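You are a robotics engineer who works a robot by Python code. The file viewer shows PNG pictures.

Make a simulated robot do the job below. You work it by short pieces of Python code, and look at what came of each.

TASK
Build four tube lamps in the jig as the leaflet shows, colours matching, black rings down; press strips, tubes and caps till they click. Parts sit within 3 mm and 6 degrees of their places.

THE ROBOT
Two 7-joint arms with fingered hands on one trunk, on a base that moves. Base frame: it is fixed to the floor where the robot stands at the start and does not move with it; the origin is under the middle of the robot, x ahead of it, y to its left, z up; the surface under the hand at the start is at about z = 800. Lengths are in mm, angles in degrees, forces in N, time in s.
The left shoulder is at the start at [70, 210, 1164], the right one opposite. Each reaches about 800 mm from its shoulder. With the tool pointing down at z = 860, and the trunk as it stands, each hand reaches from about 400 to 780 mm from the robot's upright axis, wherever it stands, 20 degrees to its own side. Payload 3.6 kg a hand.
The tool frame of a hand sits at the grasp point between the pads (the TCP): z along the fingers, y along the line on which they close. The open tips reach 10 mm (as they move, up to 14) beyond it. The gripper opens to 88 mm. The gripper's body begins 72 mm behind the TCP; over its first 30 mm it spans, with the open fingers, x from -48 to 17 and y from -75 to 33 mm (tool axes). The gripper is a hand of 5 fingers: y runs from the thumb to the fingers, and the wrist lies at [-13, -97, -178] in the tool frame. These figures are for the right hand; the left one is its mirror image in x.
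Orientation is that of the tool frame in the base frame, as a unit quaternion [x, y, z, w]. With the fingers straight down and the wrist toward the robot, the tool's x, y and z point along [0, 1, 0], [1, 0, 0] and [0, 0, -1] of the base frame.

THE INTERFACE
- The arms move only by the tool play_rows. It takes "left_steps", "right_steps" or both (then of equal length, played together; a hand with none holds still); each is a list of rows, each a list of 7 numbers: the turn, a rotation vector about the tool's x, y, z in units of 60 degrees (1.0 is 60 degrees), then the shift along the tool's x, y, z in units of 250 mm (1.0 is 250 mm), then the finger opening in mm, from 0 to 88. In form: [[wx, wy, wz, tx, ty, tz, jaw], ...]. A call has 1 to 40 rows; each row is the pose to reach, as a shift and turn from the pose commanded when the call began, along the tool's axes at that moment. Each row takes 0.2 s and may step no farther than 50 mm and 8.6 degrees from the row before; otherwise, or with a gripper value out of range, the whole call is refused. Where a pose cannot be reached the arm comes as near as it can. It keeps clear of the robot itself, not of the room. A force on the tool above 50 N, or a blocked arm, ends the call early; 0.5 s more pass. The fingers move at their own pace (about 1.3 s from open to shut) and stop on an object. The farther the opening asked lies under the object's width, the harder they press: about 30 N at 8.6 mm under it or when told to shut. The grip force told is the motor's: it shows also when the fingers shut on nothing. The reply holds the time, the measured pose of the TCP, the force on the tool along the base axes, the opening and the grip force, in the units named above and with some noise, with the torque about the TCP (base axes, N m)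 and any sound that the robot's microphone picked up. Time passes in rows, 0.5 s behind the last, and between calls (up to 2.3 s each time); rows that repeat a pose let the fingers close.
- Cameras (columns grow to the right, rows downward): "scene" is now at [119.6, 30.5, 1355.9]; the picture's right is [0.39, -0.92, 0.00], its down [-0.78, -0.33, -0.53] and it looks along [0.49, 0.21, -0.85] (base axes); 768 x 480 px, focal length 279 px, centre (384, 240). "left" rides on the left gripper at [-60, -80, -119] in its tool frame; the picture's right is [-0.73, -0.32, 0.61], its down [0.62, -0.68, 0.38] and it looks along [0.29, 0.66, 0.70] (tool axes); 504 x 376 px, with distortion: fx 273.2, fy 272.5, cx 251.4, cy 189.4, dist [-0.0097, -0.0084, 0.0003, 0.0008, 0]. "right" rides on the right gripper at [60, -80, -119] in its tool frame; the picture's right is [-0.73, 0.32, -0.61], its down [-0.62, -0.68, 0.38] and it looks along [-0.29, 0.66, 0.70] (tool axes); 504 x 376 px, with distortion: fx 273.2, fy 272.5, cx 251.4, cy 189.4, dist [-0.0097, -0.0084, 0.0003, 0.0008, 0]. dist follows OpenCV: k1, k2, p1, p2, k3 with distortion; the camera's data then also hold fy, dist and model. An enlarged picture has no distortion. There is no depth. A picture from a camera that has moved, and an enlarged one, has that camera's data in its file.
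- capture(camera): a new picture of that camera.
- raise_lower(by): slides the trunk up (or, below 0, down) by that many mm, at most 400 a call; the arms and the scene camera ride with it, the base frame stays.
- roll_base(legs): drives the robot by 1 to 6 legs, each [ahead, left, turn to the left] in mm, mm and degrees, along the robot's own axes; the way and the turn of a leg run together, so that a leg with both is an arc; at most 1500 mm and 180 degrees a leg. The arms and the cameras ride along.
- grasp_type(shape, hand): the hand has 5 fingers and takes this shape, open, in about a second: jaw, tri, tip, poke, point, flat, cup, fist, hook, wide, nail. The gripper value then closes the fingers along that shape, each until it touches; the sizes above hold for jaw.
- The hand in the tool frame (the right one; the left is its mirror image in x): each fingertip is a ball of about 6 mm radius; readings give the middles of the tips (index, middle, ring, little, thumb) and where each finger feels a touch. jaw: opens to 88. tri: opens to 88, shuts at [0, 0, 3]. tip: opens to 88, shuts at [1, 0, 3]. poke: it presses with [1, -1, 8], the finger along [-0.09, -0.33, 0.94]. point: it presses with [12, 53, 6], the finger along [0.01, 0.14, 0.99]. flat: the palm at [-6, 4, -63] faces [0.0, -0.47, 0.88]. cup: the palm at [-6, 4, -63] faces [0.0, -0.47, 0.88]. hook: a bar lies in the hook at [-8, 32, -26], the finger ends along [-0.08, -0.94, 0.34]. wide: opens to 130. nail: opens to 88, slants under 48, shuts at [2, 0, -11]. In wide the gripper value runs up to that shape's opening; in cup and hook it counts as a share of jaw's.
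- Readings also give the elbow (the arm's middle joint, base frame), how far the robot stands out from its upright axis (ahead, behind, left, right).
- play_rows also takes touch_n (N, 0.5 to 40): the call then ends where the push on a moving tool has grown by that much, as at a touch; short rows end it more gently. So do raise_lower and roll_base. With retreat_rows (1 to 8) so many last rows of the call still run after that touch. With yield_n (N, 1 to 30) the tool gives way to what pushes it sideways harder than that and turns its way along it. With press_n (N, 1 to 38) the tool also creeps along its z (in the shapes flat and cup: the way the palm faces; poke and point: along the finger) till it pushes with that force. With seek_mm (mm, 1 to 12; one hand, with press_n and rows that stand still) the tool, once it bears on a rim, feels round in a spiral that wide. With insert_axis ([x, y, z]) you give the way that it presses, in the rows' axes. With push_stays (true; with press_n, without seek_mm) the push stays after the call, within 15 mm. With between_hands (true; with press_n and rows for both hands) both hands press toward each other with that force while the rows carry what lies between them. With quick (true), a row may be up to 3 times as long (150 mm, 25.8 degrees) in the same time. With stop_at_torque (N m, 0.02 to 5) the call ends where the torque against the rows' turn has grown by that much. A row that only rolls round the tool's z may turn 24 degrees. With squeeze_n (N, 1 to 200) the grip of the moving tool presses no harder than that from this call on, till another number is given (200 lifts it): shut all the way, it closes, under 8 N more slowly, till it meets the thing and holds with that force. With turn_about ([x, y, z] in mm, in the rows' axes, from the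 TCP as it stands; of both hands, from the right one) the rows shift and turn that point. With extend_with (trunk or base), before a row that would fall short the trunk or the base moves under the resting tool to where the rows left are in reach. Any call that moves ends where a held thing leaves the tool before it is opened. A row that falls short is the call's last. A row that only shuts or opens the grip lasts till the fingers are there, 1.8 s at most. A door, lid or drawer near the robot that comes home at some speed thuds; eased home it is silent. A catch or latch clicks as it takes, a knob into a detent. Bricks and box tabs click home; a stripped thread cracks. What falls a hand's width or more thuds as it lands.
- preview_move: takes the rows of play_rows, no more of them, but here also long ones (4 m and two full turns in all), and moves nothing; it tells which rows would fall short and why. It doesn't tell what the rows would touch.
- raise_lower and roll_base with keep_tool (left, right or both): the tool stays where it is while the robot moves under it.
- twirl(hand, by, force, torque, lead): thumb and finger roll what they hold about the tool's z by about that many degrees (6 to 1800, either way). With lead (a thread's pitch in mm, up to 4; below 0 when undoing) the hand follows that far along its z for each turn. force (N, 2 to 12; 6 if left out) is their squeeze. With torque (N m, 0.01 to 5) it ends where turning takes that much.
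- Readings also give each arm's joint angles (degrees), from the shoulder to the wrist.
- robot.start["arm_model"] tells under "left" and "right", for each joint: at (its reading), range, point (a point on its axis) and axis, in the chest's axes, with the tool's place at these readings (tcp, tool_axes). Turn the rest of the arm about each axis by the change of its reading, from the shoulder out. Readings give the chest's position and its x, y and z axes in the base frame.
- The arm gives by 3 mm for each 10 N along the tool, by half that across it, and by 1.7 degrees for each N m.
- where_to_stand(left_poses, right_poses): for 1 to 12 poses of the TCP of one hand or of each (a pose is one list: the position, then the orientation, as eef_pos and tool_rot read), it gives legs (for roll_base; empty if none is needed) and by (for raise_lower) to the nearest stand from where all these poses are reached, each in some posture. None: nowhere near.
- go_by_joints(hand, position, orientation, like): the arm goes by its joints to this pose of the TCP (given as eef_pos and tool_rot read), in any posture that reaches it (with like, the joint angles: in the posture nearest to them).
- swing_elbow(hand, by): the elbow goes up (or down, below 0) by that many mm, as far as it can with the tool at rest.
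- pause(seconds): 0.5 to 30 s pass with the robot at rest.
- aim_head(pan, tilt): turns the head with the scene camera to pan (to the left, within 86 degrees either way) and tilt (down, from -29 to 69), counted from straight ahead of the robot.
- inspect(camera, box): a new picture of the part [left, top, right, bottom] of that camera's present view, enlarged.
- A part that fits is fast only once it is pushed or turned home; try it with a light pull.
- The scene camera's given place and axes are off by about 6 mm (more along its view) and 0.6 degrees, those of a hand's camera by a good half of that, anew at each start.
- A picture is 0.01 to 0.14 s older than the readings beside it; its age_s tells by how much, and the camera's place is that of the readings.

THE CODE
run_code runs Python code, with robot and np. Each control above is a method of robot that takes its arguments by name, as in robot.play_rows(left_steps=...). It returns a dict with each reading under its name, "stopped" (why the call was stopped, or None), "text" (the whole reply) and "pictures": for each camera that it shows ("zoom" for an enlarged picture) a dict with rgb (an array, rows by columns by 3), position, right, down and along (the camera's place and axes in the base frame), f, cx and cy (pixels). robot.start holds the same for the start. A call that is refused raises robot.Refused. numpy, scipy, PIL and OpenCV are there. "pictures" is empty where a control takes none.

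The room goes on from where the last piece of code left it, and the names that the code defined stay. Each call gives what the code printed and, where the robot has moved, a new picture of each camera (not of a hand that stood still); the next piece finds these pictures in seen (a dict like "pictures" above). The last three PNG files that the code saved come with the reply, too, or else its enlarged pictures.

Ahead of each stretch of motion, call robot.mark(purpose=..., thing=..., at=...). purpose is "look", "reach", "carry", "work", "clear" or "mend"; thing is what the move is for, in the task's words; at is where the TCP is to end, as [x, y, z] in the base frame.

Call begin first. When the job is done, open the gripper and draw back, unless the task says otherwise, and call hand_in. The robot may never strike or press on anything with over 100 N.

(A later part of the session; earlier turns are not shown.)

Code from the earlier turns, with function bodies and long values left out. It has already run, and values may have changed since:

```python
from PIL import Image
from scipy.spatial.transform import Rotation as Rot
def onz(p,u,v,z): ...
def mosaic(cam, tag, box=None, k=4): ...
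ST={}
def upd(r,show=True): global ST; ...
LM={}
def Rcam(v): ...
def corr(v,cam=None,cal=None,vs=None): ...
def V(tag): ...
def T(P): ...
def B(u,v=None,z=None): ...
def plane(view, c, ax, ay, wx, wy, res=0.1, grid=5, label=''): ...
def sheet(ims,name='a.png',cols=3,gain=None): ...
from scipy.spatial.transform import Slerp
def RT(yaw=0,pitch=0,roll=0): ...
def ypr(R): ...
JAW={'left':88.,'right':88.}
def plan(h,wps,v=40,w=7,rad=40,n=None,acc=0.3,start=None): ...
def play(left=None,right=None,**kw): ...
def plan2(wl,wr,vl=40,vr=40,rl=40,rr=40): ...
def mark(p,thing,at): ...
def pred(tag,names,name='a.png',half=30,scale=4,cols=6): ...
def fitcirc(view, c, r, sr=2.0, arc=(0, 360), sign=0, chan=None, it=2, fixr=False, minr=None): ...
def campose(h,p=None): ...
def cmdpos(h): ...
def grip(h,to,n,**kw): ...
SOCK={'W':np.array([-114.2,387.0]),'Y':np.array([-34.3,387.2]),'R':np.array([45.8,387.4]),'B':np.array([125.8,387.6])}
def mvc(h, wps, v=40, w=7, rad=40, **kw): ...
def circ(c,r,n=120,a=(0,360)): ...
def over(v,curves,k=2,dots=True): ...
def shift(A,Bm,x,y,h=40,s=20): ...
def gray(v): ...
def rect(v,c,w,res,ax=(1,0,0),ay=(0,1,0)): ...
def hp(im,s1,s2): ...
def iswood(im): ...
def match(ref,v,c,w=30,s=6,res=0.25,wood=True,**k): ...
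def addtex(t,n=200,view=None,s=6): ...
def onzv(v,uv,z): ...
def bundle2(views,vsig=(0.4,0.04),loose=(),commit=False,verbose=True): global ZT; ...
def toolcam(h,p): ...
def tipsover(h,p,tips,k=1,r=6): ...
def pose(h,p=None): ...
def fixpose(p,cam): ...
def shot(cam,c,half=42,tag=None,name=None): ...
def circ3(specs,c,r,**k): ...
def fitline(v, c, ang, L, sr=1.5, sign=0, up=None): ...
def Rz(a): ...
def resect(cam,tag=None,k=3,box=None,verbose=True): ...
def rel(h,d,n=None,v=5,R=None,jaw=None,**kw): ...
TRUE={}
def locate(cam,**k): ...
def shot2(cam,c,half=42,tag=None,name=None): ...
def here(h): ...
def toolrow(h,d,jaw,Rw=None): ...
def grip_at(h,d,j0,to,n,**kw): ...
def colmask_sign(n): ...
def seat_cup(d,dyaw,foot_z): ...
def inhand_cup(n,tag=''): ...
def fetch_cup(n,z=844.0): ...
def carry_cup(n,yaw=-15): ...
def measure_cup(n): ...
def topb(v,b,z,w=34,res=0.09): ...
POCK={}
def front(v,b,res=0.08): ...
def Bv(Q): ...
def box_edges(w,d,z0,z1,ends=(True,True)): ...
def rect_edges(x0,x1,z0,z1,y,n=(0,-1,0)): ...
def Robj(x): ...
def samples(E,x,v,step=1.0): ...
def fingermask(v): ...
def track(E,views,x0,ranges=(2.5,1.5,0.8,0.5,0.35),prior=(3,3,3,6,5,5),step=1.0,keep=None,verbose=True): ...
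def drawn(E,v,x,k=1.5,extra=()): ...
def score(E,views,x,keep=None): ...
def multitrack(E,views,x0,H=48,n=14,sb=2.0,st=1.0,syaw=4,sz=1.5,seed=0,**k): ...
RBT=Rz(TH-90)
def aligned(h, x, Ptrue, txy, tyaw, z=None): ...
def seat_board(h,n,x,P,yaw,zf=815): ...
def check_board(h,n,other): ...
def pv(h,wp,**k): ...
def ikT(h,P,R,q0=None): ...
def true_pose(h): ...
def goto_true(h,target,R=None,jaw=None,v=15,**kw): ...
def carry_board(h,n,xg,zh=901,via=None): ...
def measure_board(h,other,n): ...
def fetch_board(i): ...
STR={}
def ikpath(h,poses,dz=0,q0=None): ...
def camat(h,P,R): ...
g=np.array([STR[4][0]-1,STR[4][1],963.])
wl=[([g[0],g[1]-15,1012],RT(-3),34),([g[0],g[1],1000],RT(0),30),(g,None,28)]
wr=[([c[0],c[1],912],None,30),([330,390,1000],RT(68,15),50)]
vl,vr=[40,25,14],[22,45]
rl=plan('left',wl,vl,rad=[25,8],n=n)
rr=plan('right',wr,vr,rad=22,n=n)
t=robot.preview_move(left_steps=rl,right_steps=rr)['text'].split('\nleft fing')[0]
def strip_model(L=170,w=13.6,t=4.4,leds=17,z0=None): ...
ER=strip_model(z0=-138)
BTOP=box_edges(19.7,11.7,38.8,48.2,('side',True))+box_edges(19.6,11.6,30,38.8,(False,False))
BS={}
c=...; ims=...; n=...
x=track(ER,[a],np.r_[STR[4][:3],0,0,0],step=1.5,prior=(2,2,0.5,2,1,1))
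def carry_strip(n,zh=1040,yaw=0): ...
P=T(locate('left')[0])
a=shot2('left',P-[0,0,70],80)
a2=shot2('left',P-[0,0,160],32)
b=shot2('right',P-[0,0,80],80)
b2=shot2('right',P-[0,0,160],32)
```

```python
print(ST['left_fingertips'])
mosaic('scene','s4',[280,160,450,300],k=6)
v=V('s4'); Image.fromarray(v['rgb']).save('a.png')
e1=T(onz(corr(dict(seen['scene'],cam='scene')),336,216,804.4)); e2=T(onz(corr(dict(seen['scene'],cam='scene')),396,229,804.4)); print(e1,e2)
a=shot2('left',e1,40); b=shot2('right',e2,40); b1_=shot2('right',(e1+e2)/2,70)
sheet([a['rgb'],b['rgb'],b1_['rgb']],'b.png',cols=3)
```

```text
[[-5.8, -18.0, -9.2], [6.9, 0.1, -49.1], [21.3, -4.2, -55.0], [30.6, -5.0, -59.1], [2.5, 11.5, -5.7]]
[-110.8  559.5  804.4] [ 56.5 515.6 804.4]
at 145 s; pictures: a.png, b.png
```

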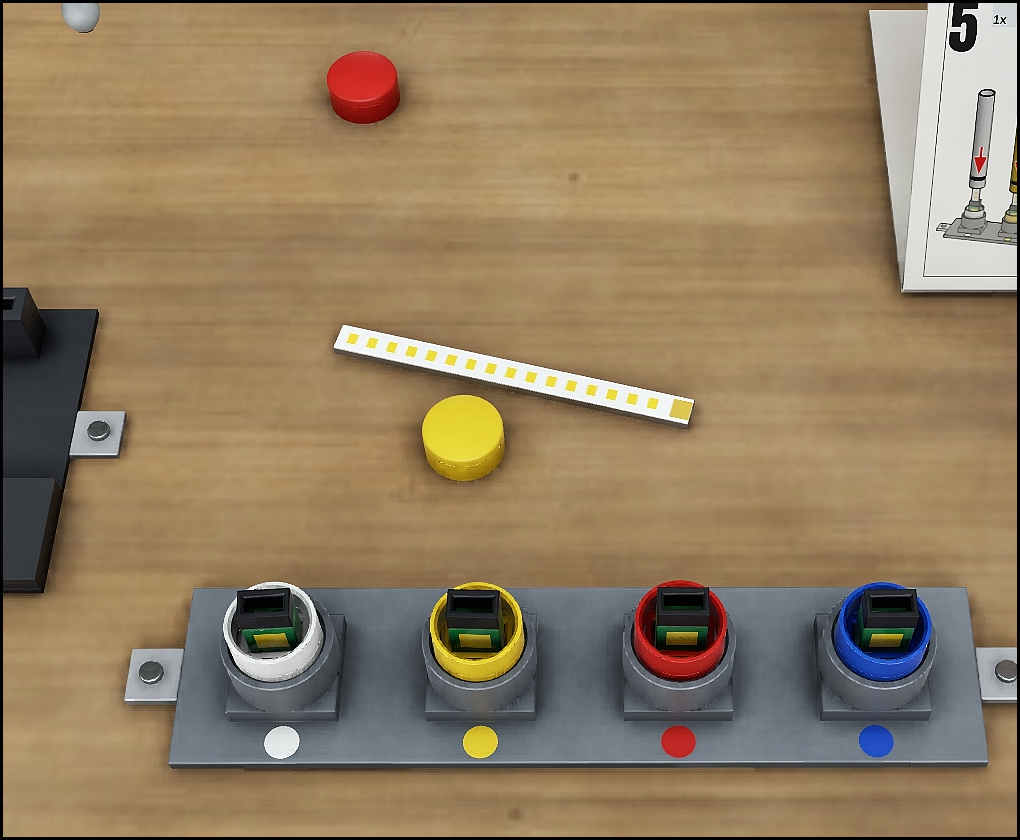

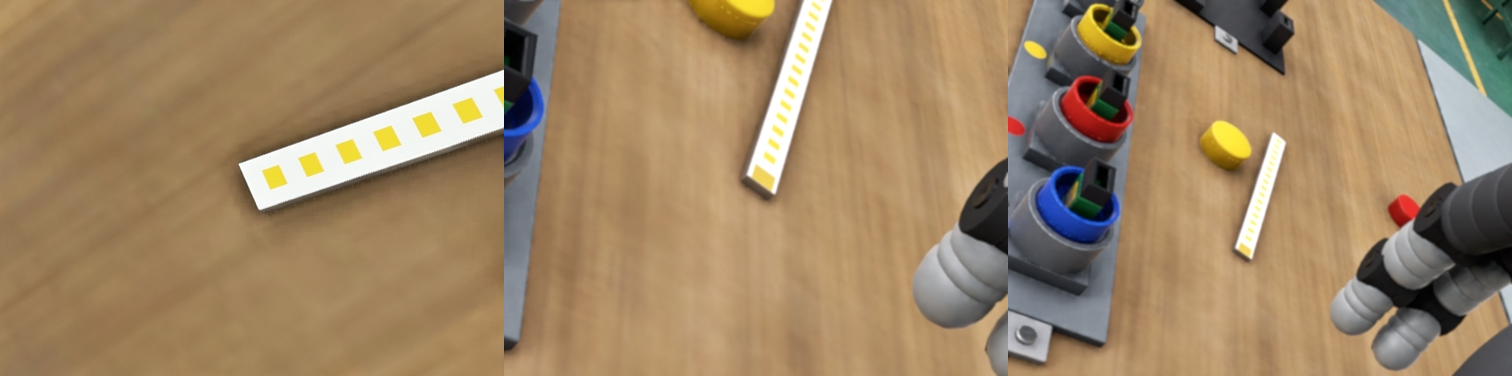

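```python
v=V('s4')
c0=(e1+e2)/2; ang=np.degrees(np.arctan2(*(e2-e1)[1::-1])); d_=np.array([np.cos(np.radians(ang)),np.sin(np.radians(ang)),0]); n_=np.array([-d_[1],d_[0],0])
ims=[plane(w,c0,d_,n_,190,26,0.12) for w in (v,b1_,shot2('left',c0,70))]
sheet(ims,cols=1)
print(c0,ang)
print('capY',circ3([('s4',{}),(b1_,{})],T(LM['capY']),17.5,sr=2,arc=(60,180),sign=-1,chan=(1,1,-2))[0],T(LM['capY']))
def Raxes(x,y,z): return RBT@np.array([x,y,z],float).T
RH=Raxes([0,0,1],[1,0,0],[0,1,0])
gp=e1+104*d_
for n in 'BR':
  for tilt in (0,20):
    Rp=RT(ang)@Rot.from_euler('y',tilt,degrees=True).as_matrix(); Rf=RH@Rot.from_euler('y',tilt,degrees=True).as_matrix()
    print(n,tilt,'z axis',T(Rf[:,2]),T(Rp[:,2]))
    pv('right',[([gp[0],gp[1],900],Rp),([gp[0],gp[1],800],),([gp[0],gp[1],900],),([*SOCK[n]+[0,11],960],Rf),([*SOCK[n]+[0,11],922],)])
    ikpath('right',[([gp[0],gp[1],800],Rp),([gp[0],gp[1],900],Rp),([*SOCK[n]+[0,11],960],Rf),([*SOCK[n]+[0,11],922],Rf)])
```

```text
[-27.1 537.6 804.4] -14.704673335344285
capY [-48.3 501.1 815.7] [-47.8 500.2 815.2]
B 0 z axis [-0.  1.  0.] [ 0.  0. -1.]
29 right hand would fall short: row 19, 20, 21, 22, 23, 24, 25, 26, 27, 28, 29 (row 19: joint 6, 7 at its end (1 is at the shoulder); short by 6.0 mm and 3.0 degrees; another posture of the arm reaches the last pose; with extend_with the robot looks for a place from which the rows are in reach)
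   [-10. 533. 800.] [-15.  -0.   0.] [ 57.   2. -92.  60.  22. -68.  92.] err 0.2 elbow [ 209.  290. 1081.]
   [-10. 533. 900.] [-15.  -0.   0.] [ 72.   7. -97.  77.  36. -78.  96.] err 0.0 elbow [ 238.  325. 1151.]
   [125. 397. 960.] [-90.  -0.  90.] [-10.   3. -42. 108. -92. -78. 169.] err 10.1 elbow [221.  -0. 945.]
   [125. 397. 922.] [-90.  -0.  90.] [-10.   3. -42. 104. -89. -78. 169.] err 26.7 elbow [222.  -0. 944.]
B 20 z axis [-0.   0.9  0.3] [-0.3  0.1 -0.9]
29 right hand would fall short: row 25, 26, 27, 28, 29 (row 25: joint 7 at its end (1 is at the shoulder); short by 10.0 mm and 5.0 degrees; another posture of the arm reaches the last pose; with extend_with the robot looks for a place from which the rows are in reach)
   [-10. 533. 800.] [-15.  -0.  20.] [  77.    6. -144.   67.  161.   24.    9.] err 70.8 elbow [ 245.  327. 1159.]
   [-10. 533. 900.] [-15.  -0.  20.] [  93.   12. -144.   83.  161.   22.   12.] err 87.2 elbow [ 277.  337. 1242.]
   [125. 397. 960.] [-90.  -0. 110.] [-13.  -7. -30.  91.  58.  71.  26.] err 0.0 elbow [174. -11. 951.]
   [125. 397. 922.] [-90.  -0. 110.] [-11.  -7. -30.  81.  57.  75.  32.] err 0.0 elbow [175.   2. 949.]
R 0 z axis [-0.  1.  0.] [ 0.  0. -1.]
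29 right hand would fall short: row 19, 20, 21, 22, 23, 24, 25, 26, 27, 28, 29 (row 19: joint 6, 7 at its end (1 is at the shoulder); short by 4.0 mm and 3.0 degrees; no clear posture reaches the last pose from here; it does with the base 71.0 mm ahead and 71.0 to the left; it does with the tool turned by [0.0, 0.0, 15.0] degrees about the base axes; with extend_with the robot looks for a place from which the rows are in reach)
   [-10. 533. 800.] [-15.  -0.   0.] [ 57.   2. -92.  60.  22. -68.  92.] err 0.2 elbow [ 209.  290. 1081.]
   [-10. 533. 900.] [-15.  -0.   0.] [ 72.   7. -97.  77.  36. -78.  96.] err 0.0 elbow [ 238.  325. 1151.]
   [ 45. 397. 960.] [-90.  -0.  90.] [ -10.  -10.  -45.   97. -100.  -78.  169.] err 14.8 elbow [152.   4. 953.]
   [ 45. 397. 922.] [-90.  -0.  90.] [ -9.  -9. -44.  94. -97. -78. 169.] err 31.0 elbow [159.   5. 952.]
R 20 z axis [-0.   0.9  0.3] [-0.3  0.1 -0.9]
29 right hand would fall short: row 25, 26, 27, 28, 29 (row 25: joint 7 at its end (1 is at the shoulder); short by 6.0 mm and 4.0 degrees; no clear posture reaches the last pose from here; it does with the base 71.0 mm ahead and 71.0 to the left; it does with the tool turned by [-5.0, -2.0, 14.0] degrees about the base axes; with extend_with the robot looks for a place from which the rows are in reach)
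   [-10. 533. 800.] [-15.  -0.  20.] [  77.    6. -144.   67.  161.   24.    9.] err 70.8 elbow [ 245.  327. 1159.]
   [-10. 533. 900.] [-15.  -0.  20.] [  93.   12. -144.   83.  161.   22.   12.] err 87.2 elbow [ 277.  337. 1242.]
   [ 45. 397. 960.] [-90.  -0. 110.] [ -9. -17. -34.  78.  52.  78.  26.] err 0.1 elbow [122.  11. 962.]
   [ 45. 397. 922.] [-90.  -0. 110.] [ -9. -20. -28.  69.  46.  78.  35.] err 3.2 elbow [109.  15. 967.]
at 145 s; pictures: scene, a.png
```

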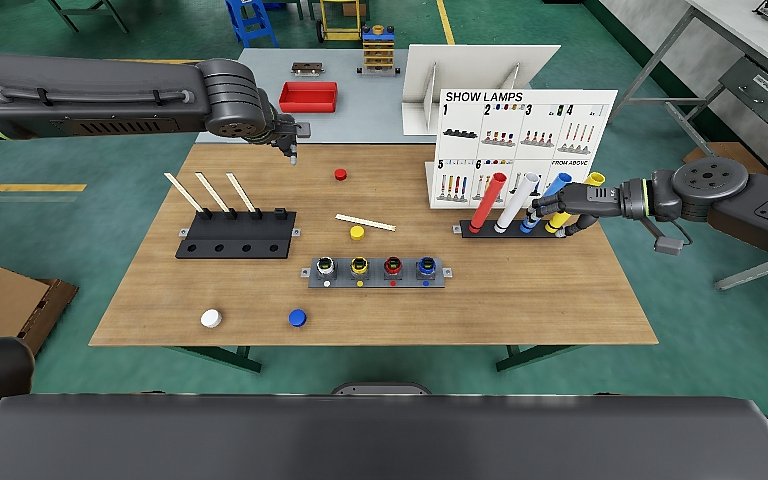

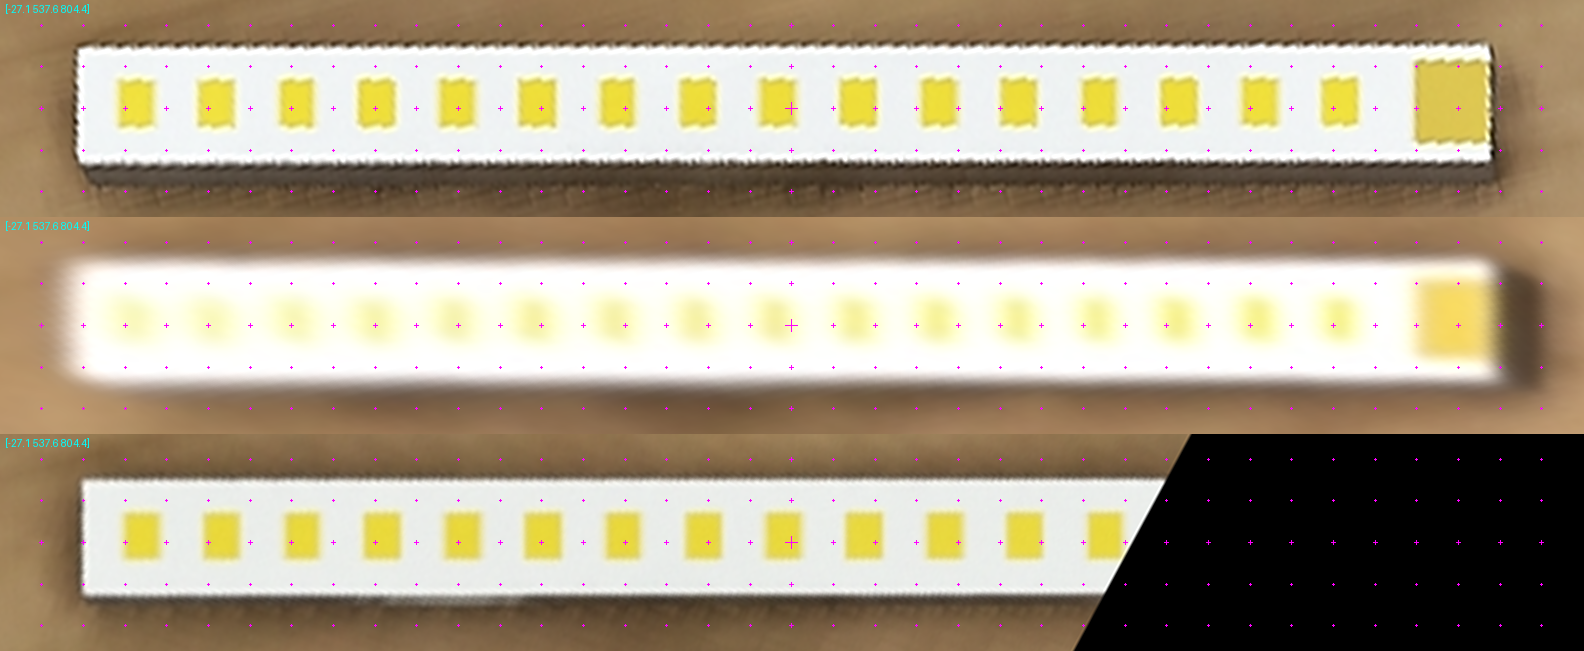

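```python
for n in 'BRW':
  for tilt in (0,):
    Rp=RT(ang)@Rot.from_euler('y',tilt,degrees=True).as_matrix(); Rf=RH@Rot.from_euler('y',tilt,degrees=True).as_matrix()
    print(n,tilt)
    pv('left',[([gp[0],gp[1],900],Rp),([gp[0],gp[1],800],),([gp[0],gp[1],900],),([*SOCK[n]+[0,11],960],Rf),([*SOCK[n]+[0,11],922],)])
    ikpath('left',[([gp[0],gp[1],800],Rp),([gp[0],gp[1],900],Rp),([*SOCK[n]+[0,11],960],Rf),([*SOCK[n]+[0,11],922],Rf)])
```

```text
B 0
23 every row is in reach
   [-10. 533. 800.] [-15.  -0.   0.] [  74.   15. -120.   75.   34.  -39.   87.] err 0.0 elbow [-248.  325. 1155.]
   [-10. 533. 900.] [-15.  -0.   0.] [  87.   21. -119.   90.   44.  -47.   83.] err 0.1 elbow [-276.  332. 1223.]
   [125. 397. 960.] [-90.  -0.  90.] [  61.   12. -119.  108.  -46.  -76.   21.] err 0.0 elbow [-228.  298. 1091.]
   [125. 397. 922.] [-90.  -0.  90.] [  57.   10. -121.  101.  -50.  -75.   26.] err 0.0 elbow [-220.  287. 1073.]
R 0
23 every row is in reach
   [-10. 533. 800.] [-15.  -0.   0.] [  74.   15. -120.   75.   34.  -39.   87.] err 0.0 elbow [-248.  325. 1155.]
   [-10. 533. 900.] [-15.  -0.   0.] [  87.   21. -119.   90.   44.  -47.   83.] err 0.1 elbow [-276.  332. 1223.]
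   [ 45. 397. 960.] [-90.  -0.  90.] [  67.   24. -127.  117.  -52.  -77.   27.] err 0.0 elbow [-293.  297. 1120.]
   [ 45. 397. 922.] [-90.  -0.  90.] [  62.   22. -129.  110.  -55.  -77.   31.] err 0.0 elbow [-283.  290. 1100.]
W 0
23 every row is in reach
   [-10. 533. 800.] [-15.  -0.   0.] [  74.   15. -120.   75.   34.  -39.   87.] err 0.0 elbow [-248.  325. 1155.]
   [-10. 533. 900.] [-15.  -0.   0.] [  87.   21. -119.   90.   44.  -47.   83.] err 0.1 elbow [-276.  332. 1223.]
   [-115.  398.  960.] [-90.  -0.  90.] [  77.   50. -144.  124.  -72.  -70.   45.] err 0.0 elbow [-414.  240. 1183.]
   [-115.  398.  922.] [-90.  -0.  90.] [  72.   46. -143.  116.  -74.  -73.   48.] err 0.0 elbow [-399.  246. 1158.]
at 145 s; pictures: scene
```

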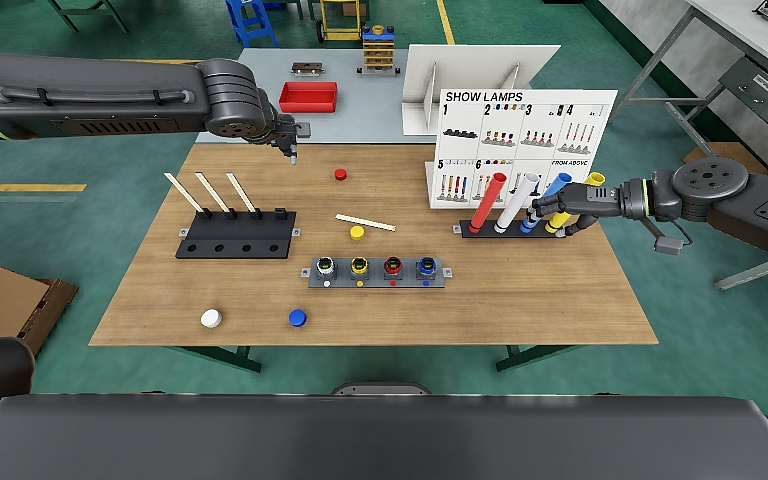

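```python
ang=-14.7; d_=np.array([np.cos(np.radians(ang)),np.sin(np.radians(ang)),0]); n_=np.array([-d_[1],d_[0],0]); SC=np.array([-27.3,538.2,804.4]); gp=SC+20*d_
mark('mend','dropped LED strip',[gp[0],gp[1],800])
r=upd(robot.grasp_type(shape='nail',hand='left'),False); print(ST['left_fingertips'],ST['left_opening']); JAW['left']=88.
mvc('left',[([gp[0],gp[1],900],RT(ang),24),([gp[0],gp[1],830],None,24)],v=[38,20],rad=50)
print(ST['left_fingertips'])
P=T(locate('left')[0]); locate('right',verbose=False)
a=shot2('left',P+[0,0,-5],60); b=shot2('right',P+[0,0,0],32)
sheet([over(a,[gp],k=1.5),over(b,[gp],k=1.5)],cols=2)
```

```text
[[-0.6, 44.0, 4.0], [6.5, -3.8, -40.1], [20.5, -6.5, -48.8], [29.2, -6.2, -54.6], [1.7, -45.8, 2.7]] 79.9
left: uvz [ -6.7 534.2 830.5] ypr [-14.87, 0.0, -0.09] F [-0.  -0.3  0.1] M [-0.03, 0.01, -0.01] open 24.2 grip 0.1 q [77.0, 18.0, -119.0, 81.0, 36.0, -43.0, 85.0] elbow [-260.4  326.  1176.1]
t 149.8 stopped None chest [  16.5  -31.  1252.5] {"left joints allow a turn about the tool's z of": [30.0, -90.0]} 
[[-1.9, 18.2, -11.1], [7.0, -3.2, -39.8], [20.8, -6.0, -45.3], [30.4, -6.8, -51.1], [-0.9, -18.7, -10.9]]
left true [ -7.3 533.3 830. ] [-14.87, -0.04, -0.11] n 18 rms 0.62 | reading [ -6.5 534.  830.4] cam [ -7.4 534.7 830.7] cmd [ -7.4 533.5 831.4]
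at 150 s; pictures: scene, left, a.png
```

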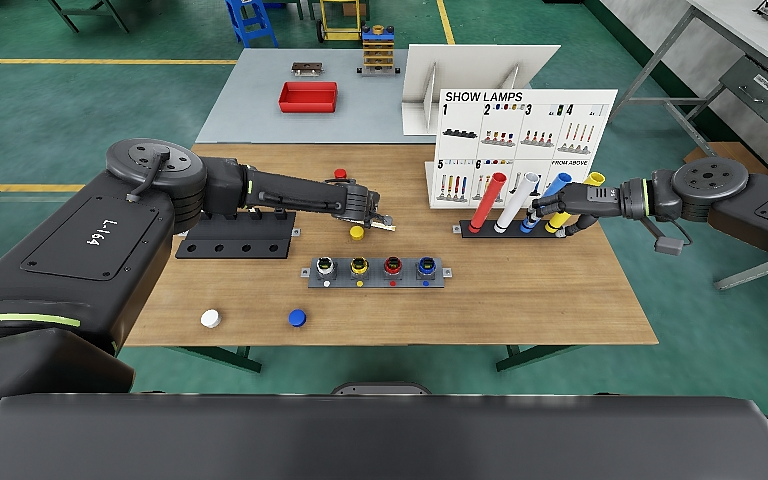

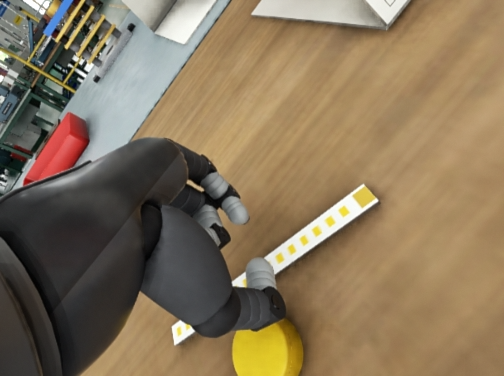

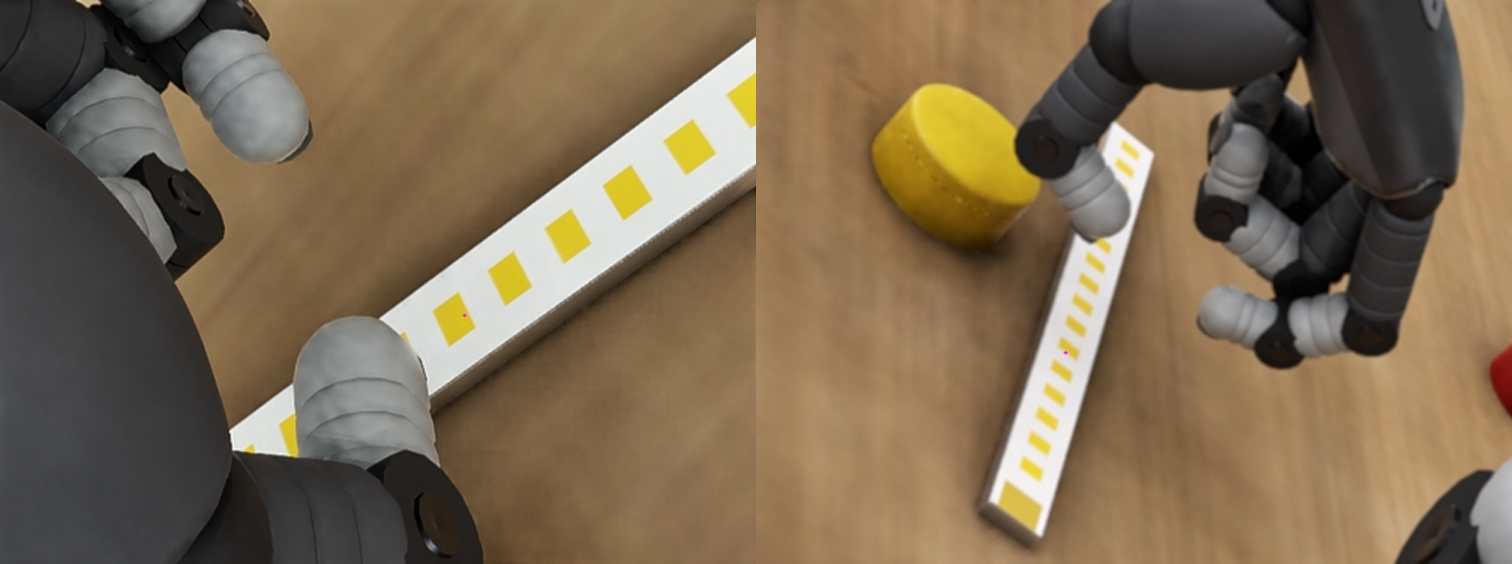

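```python
t=np.array([gp[0]-0.8,gp[1]+0.3,800.5])
goto_true('left',t,RT(ang),24,v=14)
r=play(left=[[0,0,0,0,0,0,24.]]*4,press_n=3)
r=play(left=[[0,0,0,0,0,0,0.]]*3,press_n=3,squeeze_n=6); print(ST['left_fingertips'])
P=T(pose('left')[0]); locate('right',verbose=False)
a=shot('left',P+[0,0,8],50); b=shot2('right',P+[0,0,10],32)
sheet([over(a,[gp],k=1.5),over(b,[gp],k=1.5)],cols=2)
```

```text
left: uvz [ -8.2 534.1 801. ] ypr [-14.59, 0.17, 0.06] F [-0.2 -0.5  0. ] M [0.0, 0.01, -0.01] open 24.2 grip 0.0 q [74.0, 16.0, -120.0, 76.0, 33.0, -40.0, 87.0] elbow [-251.5  324.9 1154.7]
t 151.4 stopped None chest [  16.4  -30.2 1250. ] {"left joints allow a turn about the tool's z of": [30.0, -90.0]} 
left: uvz [ -8.7 534.  797.6] ypr [-14.61, 0.08, 0.12] F [0.4 0.2 0.3] M [0.01, 0.02, 0.0] open 24.2 grip 0.1 q [74.0, 16.0, -120.0, 75.0, 33.0, -40.0, 87.0] elbow [-250.1  322.3 1153.9]
t 152.7 stopped None chest [  16.5  -30.2 1249.9] {'left_mean force': [0.35, -0.28, 0.09], 'right_mean force': [0.23, 0.19, 0.25], "left joints allow a turn about the tool's z of": [30.0, -80.0]} 
left: uvz [ -8.6 534.  797.5] ypr [-14.6, 0.13, 0.07] F [-0.7 -1.6  2.9] M [-0.03, -0.02, 0.02] open 9.8 grip 6.1 q [74.0, 15.0, -120.0, 75.0, 33.0, -40.0, 87.0] elbow [-250.1  322.3 1153.9]
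t 154.8 stopped None chest [  16.4  -30.7 1249.9] {'left_mean force': [-0.91, 0.78, 3.61], 'left_touch': [[-0.7, 4.4, -7.2], None, None, None, [-1.2, -9.1, -6.5]], 'right_mean force': [0.34, -0.28, -0.2], "left joints allow a turn about the tool's z of": [30.0, -80.0]} 
[[-2.5, 9.2, -10.0], [5.9, -2.8, -47.8], [21.2, -5.5, -53.1], [31.1, -5.9, -58.0], [-2.2, -14.1, -12.2]]
at 155 s; pictures: scene, left, a.png
```

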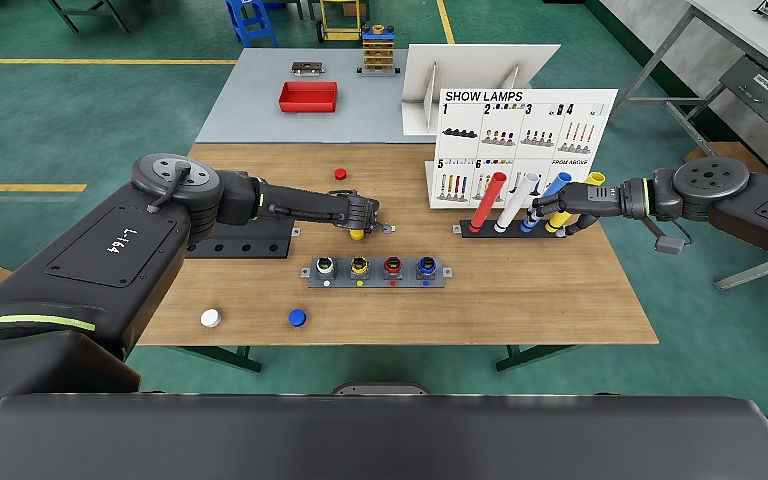

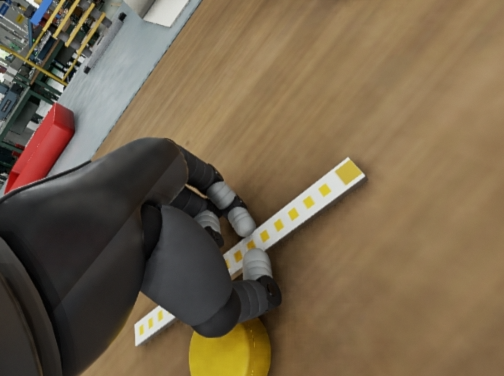

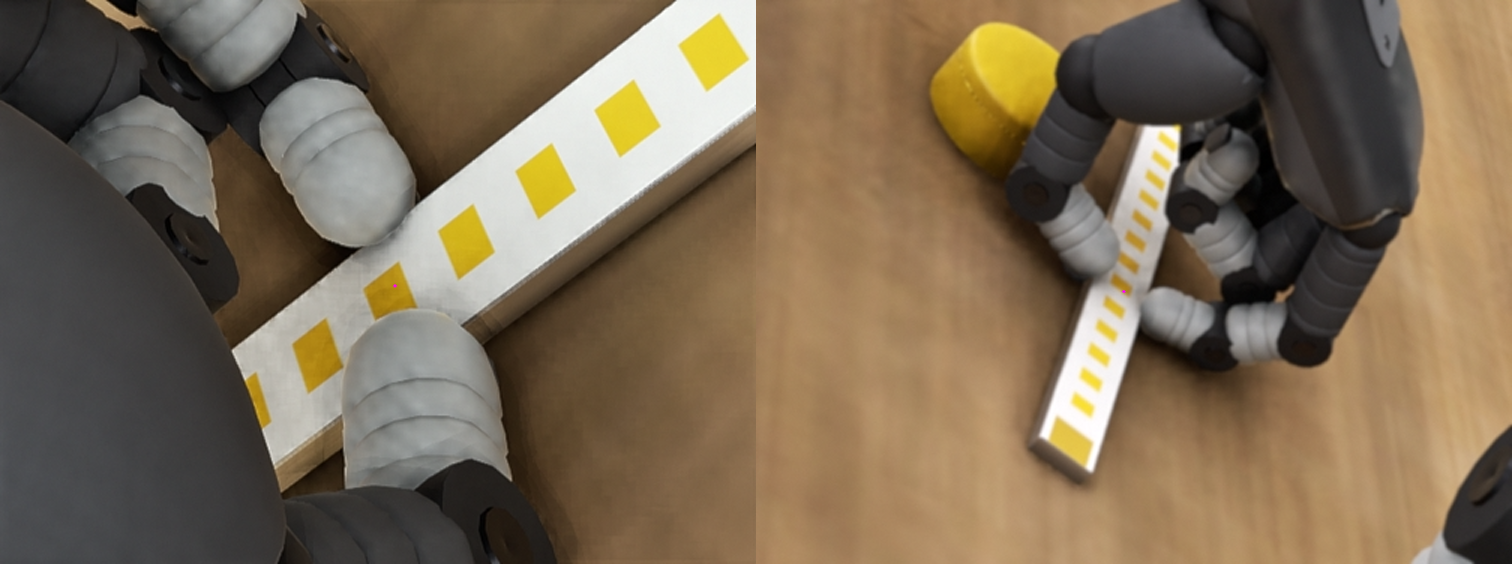

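```python
r=play(left=[[0,0,0,0,0,0,23.]])
r=play(left=[[0,0,0,0,0,0,23.]]*9,press_n=3); print(ST['left_fingertips'])
```

```text
left: uvz [ -9.  533.7 797.4] ypr [-14.55, 0.1, 0.11] F [0.  0.1 0.4] M [-0.03, -0.01, 0.0] open 22.8 grip 0.2 q [74.0, 15.0, -120.0, 75.0, 32.0, -40.0, 87.0] elbow [-249.3  325.7 1148.5]
t 156.4 stopped None chest [  16.5  -30.2 1249.9] {'left_mean force': [-0.28, -0.02, 0.87], 'right_mean force': [0.03, -0.16, -0.04], "left joints allow a turn about the tool's z of": [30.0, -80.0]} 
left: uvz [ -9.1 534.8 795.9] ypr [-14.56, 0.22, 0.03] F [-0.   0.4  3.5] M [0.03, -0.01, -0.03] open 22.7 grip 0.1 q [73.0, 15.0, -120.0, 74.0, 32.0, -40.0, 87.0] elbow [-247.2  322.6 1148.8]
t 158.6 stopped None chest [  16.6  -30.6 1250. ] {'left_mean force': [0.33, -0.14, 2.59], 'left_touch': [[-5.3, 14.0, -3.2], None, None, None, None], 'right_mean force': [-0.1, -0.17, -0.11], "left joints allow a turn about the tool's z of": [30.0, -80.0]} 
[[-2.8, 16.9, -10.0], [6.8, -4.6, -40.2], [20.7, -6.2, -46.8], [31.2, -7.0, -51.8], [-2.2, -17.9, -11.1]]
at 159 s; pictures: scene, left
```

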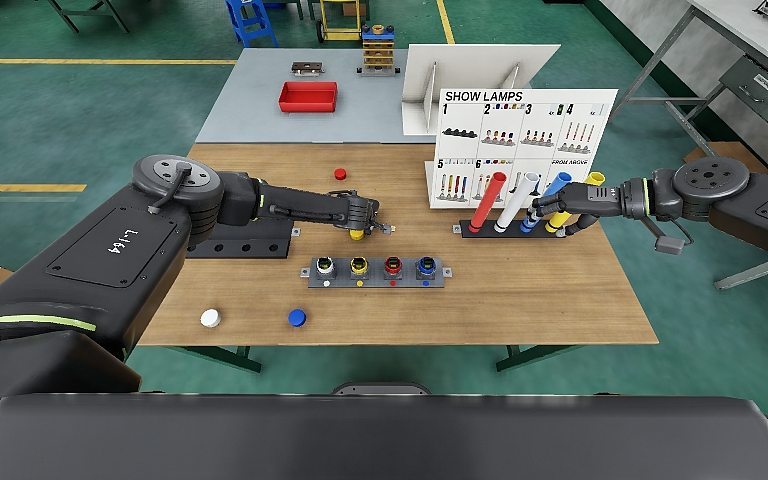

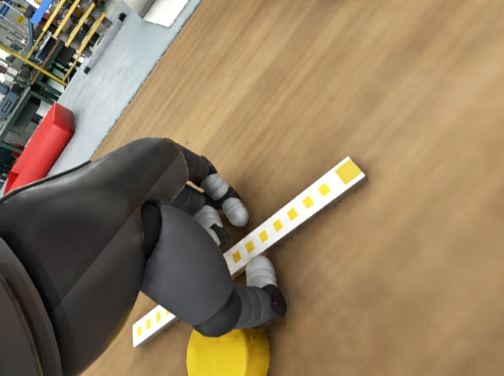

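```python
R=pose('left')[1]; Rn_=RT(-14.6,3.2); w=np.degrees(Rot.from_matrix(R.T@Rn_).as_rotvec())/60; print(w*60)
rows=[[*(w*s),0,0,0,23.] for s in (0.5,1,1,1,1,1)]
r=play(left=[[float(a) for a in q] for q in rows],press_n=4); print(ST['left_fingertips'])
r=play(left=[[0,0,0,0,0,0,0.]]*2,press_n=4,squeeze_n=6); print(ST['left_fingertips'])
P=T(pose('left')[0]); locate('right',verbose=False)
a=shot('left',P+[0,0,8],50); b=shot2('right',P+[0,0,10],32)
sheet([over(a,[gp],k=1.5),over(b,[gp],k=1.5)],cols=2)
```

```text
[-3. -0.  0.]
left: uvz [ -8.1 533.5 795.6] ypr [-14.53, 3.05, 0.28] F [0.7 0.4 5.5] M [-0.03, 0.0, -0.03] open 22.8 grip 0.2 q [72.0, 16.0, -118.0, 76.0, 26.0, -41.0, 91.0] elbow [-254.7  320.8 1146. ]
t 160.1 stopped None chest [  16.3  -31.1 1250. ] {'left_mean force': [0.23, -0.29, 4.17], 'left_touch': [[-4.0, 15.4, -4.5], None, None, None, [-0.8, -17.7, -4.7]], 'right_mean force': [-0.04, 0.0, 0.14], "left joints allow a turn about the tool's z of": [90.0, -90.0]} 
[[-1.1, 18.3, -9.4], [6.8, -4.6, -40.2], [20.7, -6.2, -46.8], [31.2, -7.0, -51.8], [-0.6, -18.7, -12.0]]
left: uvz [ -8.4 534.8 795.1] ypr [-14.68, 2.97, 0.16] F [-0.6 -0.2  2.5] M [-0.0, -0.01, 0.0] open 12.2 grip 5.9 q [72.0, 16.0, -118.0, 76.0, 26.0, -41.0, 91.0] elbow [-254.7  320.8 1146. ]
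t 161.2 stopped None chest [  17.4  -30.7 1251.7] {'left_mean force': [-0.65, 0.13, 4.44], 'left_touch': [[-3.7, 5.7, -10.4], None, None, None, [-2.4, -12.5, -8.0]], 'right_mean force': [0.1, 0.05, 0.06], "left joints allow a turn about the tool's z of": [90.0, -90.0]} 
[[-2.2, 9.0, -11.9], [7.0, -2.5, -41.5], [20.7, -6.2, -46.8], [31.2, -7.0, -51.8], [-2.3, -13.9, -12.1]]
at 161 s; pictures: scene, left, a.png
```

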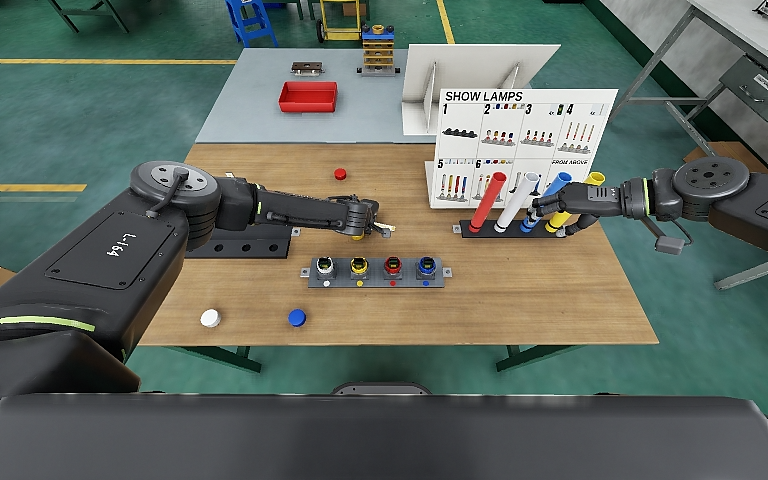

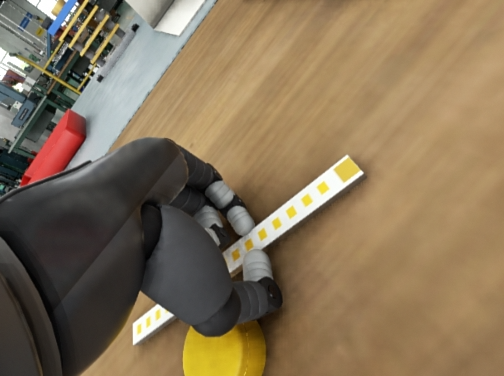

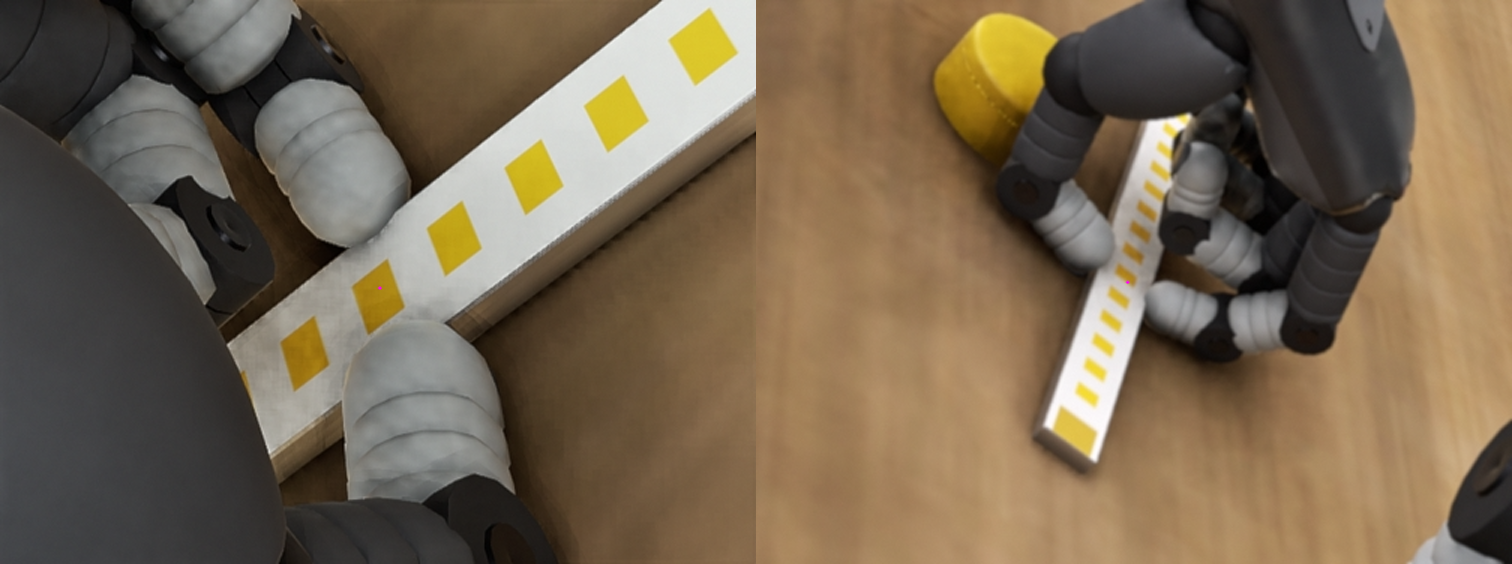

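```python
rows=[toolrow('left',[0,0,z],0) for z in (3,9,17,25,31,33)]
r=play(left=rows); print(ST['left_fingertips'])
P=T(pose('left')[0]); locate('right',verbose=False)
a=shot('left',P+[0,0,8],110); b=shot2('right',P+[0,0,5],45)
sheet([over(a,[gp],k=1.5),over(b,[gp],k=1.5)],cols=2)
```

```text
left: uvz [ -7.2 535.3 825.6] ypr [-14.66, 2.95, 0.22] F [-0.7 -0.4  0.1] M [-0.01, 0.0, 0.0] open 7.1 grip 6.2 q [76.0, 18.0, -117.0, 82.0, 29.0, -44.0, 89.0] elbow [-265.5  326.4 1162.5]
t 162.9 stopped None chest [  17.3  -30.4 1251.7] {'left_touch': [[-0.9, 4.7, -6.4], None, None, None, [-0.9, -8.7, -6.4]], "left joints allow a turn about the tool's z of": [40.0, -100.0]} 
[[-2.9, 7.8, -10.0], [6.9, -2.3, -48.5], [20.6, -3.8, -54.3], [31.2, -4.8, -58.6], [-1.8, -13.0, -11.4]]
at 163 s; pictures: scene, left, a.png
```

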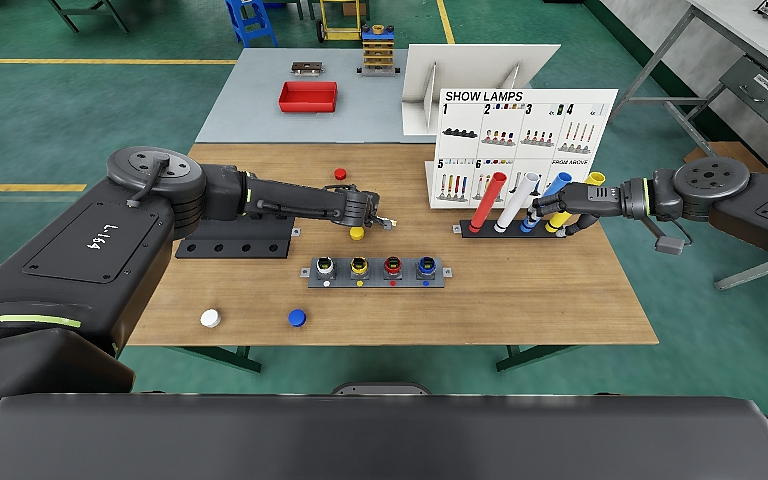

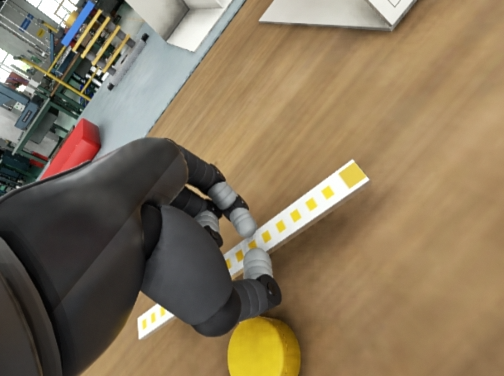

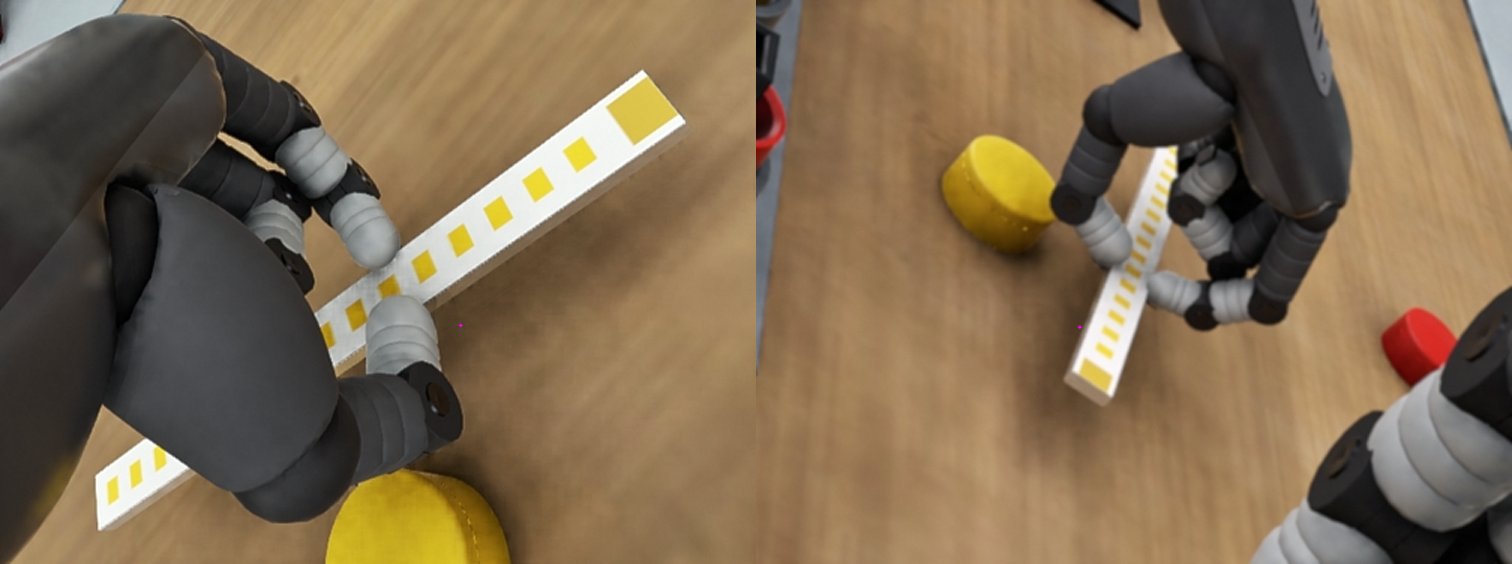

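```python
def strip_model(L=170,w=13.7,t=4.4,z0=None,z1=0):
    zb=-L if z0 is None else z0
    E=box_edges(w,t,zb,z1,(z0 is None,z1==0))
    for i in range(16):
        z=-7.2-9.63*i
        if z-2.2>zb and z+2.2<z1: E+=rect_edges(-2.85,2.85,z-2.2,z+2.2,-t/2)
    if z0 is None: E+=rect_edges(-5,5,-169.3,-160.5,-t/2)
    return E
ES=strip_model(); ER=strip_model(z0=-138)
def shiftE(E,dz): return [((p[0],p[1],p[2]+dz),(q[0],q[1],q[2]+dz),n) for p,q,n in E]
def rotE(E,M): return [(tuple(M@np.array(p,float)),tuple(M@np.array(q,float)),[tuple(M@np.array(k,float)) for k in n]) for p,q,n in E]
# flat model about the grip point: x towards the foot, LED side up
MF=np.array([[0,0,-1],[1,0,0],[0,-1,0]],float); print(np.linalg.det(MF))
EF=rotE(shiftE(ES,105),MF)
P=T(locate('left')[0]); a=shot2('left',P+[0,0,8],110); b=shot2('right',P+[0,0,5],45); s=shot2('scene',P+[0,0,5],30)
best=None
for pit in (-6,-3,0,3):
    for dz in (3,5):
        x=track(EF,[a,b],np.r_[P+[1.5,-2.5,dz],ang,pit,0],ranges=(3,2,1.2,0.8,0.5,0.35),step=1.5,prior=(3,3,3,4,6,8),verbose=False); sc=score(EF,[a,b],x)
        if best is None or sc>best[0]: best=(sc,x)
x=track(EF,[a,b],best[1],ranges=(0.5,0.35),step=1.5); xf=x; Pf=P; Rf_=TRUE['left'][1][1]
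print('ends',x[:3]+Robj(x)@[-105,0,0],x[:3]+Robj(x)@[65,0,0],'in tool',Rf_.T@B(x[:3]-P))
sheet([drawn(EF,a,x),drawn(EF,b,x)],cols=2)
r=upd(robot.pause(seconds=0.5),False); print(ST['time'],ST['left_fingertips'],ST['left_opening'],ST['left_touch'])
```

```text
1.0
left true [ -7.5 534.7 826.8] [-14.61, 2.95, 0.25] n 29 rms 0.56 | reading [ -7.4 535.5 825.2] cam [ -6.6 534.8 826.9] cmd [ -8.8 533.7 826.6]
pose [-6.09, 531.97, 831.08, -17.23, -0.31, 6.07] inliers [(314, 543), (428, 552)]
ends [-106.4  563.1  830.5] [ 56.  512.7 831.4] in tool [-2.  -2.  -4.4]
163.4 [[-2.9, 7.8, -10.0], [6.9, -2.3, -48.5], [20.6, -3.8, -54.3], [31.2, -4.8, -58.6], [-1.8, -13.0, -11.4]] 7.1 [[-1.3, 4.5, -5.8], None, None, None, [-0.2, -8.5, -5.8]]
at 163 s; pictures: scene, a.png
```

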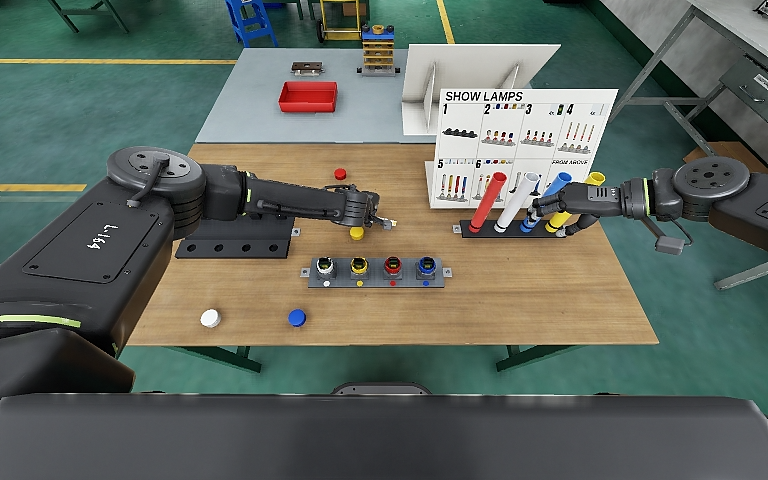

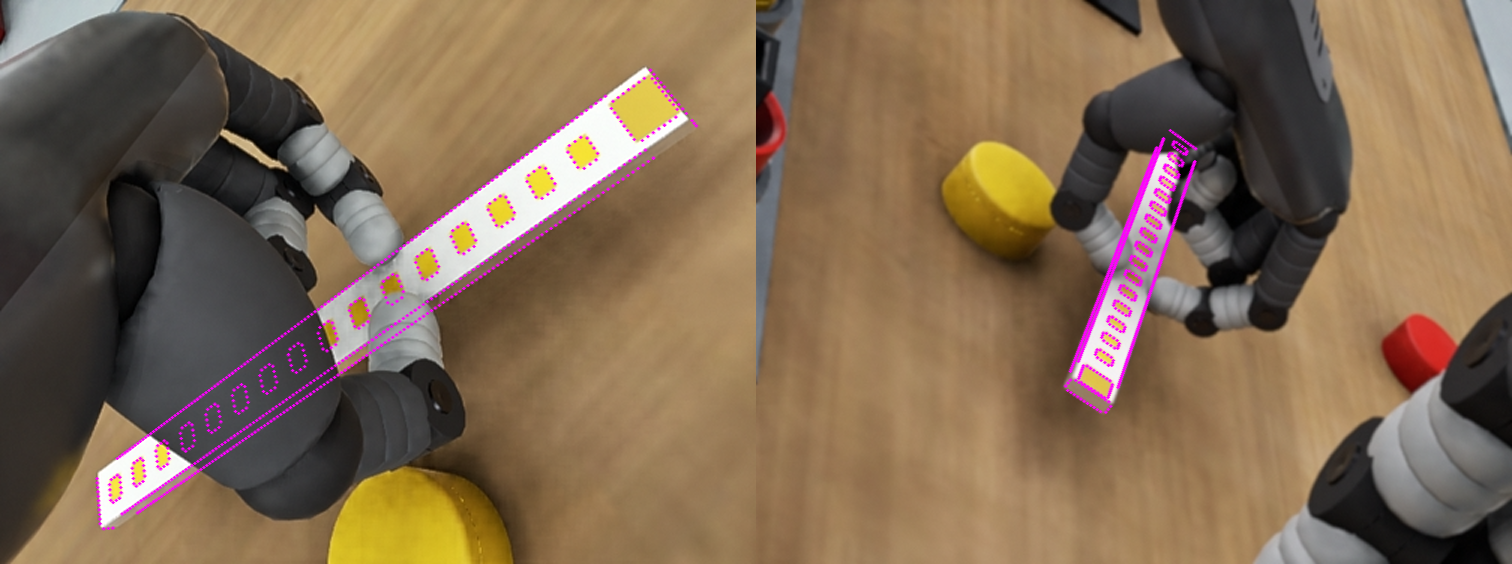

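```python
Ro=Robj(xf)@MF; D=Rz(0)@Ro.T; Rup=RBT@D@RBT.T@Rf_; Rc=pose('left')[1]
gripin=Rf_.T@B(xf[:3]-Pf)
sl=Slerp([0,1],Rot.from_matrix([Rc,Rup])); print(np.degrees((Rot.from_matrix(Rc).inv()*Rot.from_matrix(Rup)).magnitude()),T(Rup[:,0]),T(Rup[:,2]))
mark('mend','dropped LED strip',[*SOCK['B'],925])
wp=[([-6,533,875],sl(0.05).as_matrix(),0),([15,520,955],sl(0.4).as_matrix()),([60,490,975],Rup)]
if pv('left',wp+[([125,392,965],),([125,392,922],)]):
    rows=plan('left',wp,v=13,w=4.5,rad=30,acc=0.15); print(len(rows))
    r=play(left=rows); print(ST['left_fingertips'])
```

```text
107.84257141973093 [-0. -0.  1.] [-0.1  1.   0. ]
18 every row is in reach
33
left: uvz [ 57.  487.3 976.5] ypr [-86.83, 2.88, 90.72] F [ 0.2 -1.1 -1. ] M [-0.01, -0.01, -0.01] open 6.8 grip 5.5 q [67.0, 23.0, -116.0, 105.0, -49.0, -66.0, 32.0] elbow [-286.6  299.7 1122.3]
t 170.3 stopped None chest [  16.3  -30.9 1251.2] {'left_touch': [[1.7, 5.1, -5.3], None, None, None, [0.6, -9.3, -4.8]], "left joints allow a turn about the tool's z of": [120.0, -100.0]} 
[[-2.9, 7.8, -10.0], [6.9, -2.3, -48.5], [20.6, -3.8, -54.3], [31.2, -4.8, -58.6], [-3.6, -12.9, -12.2]]
at 170 s; pictures: scene, left
```

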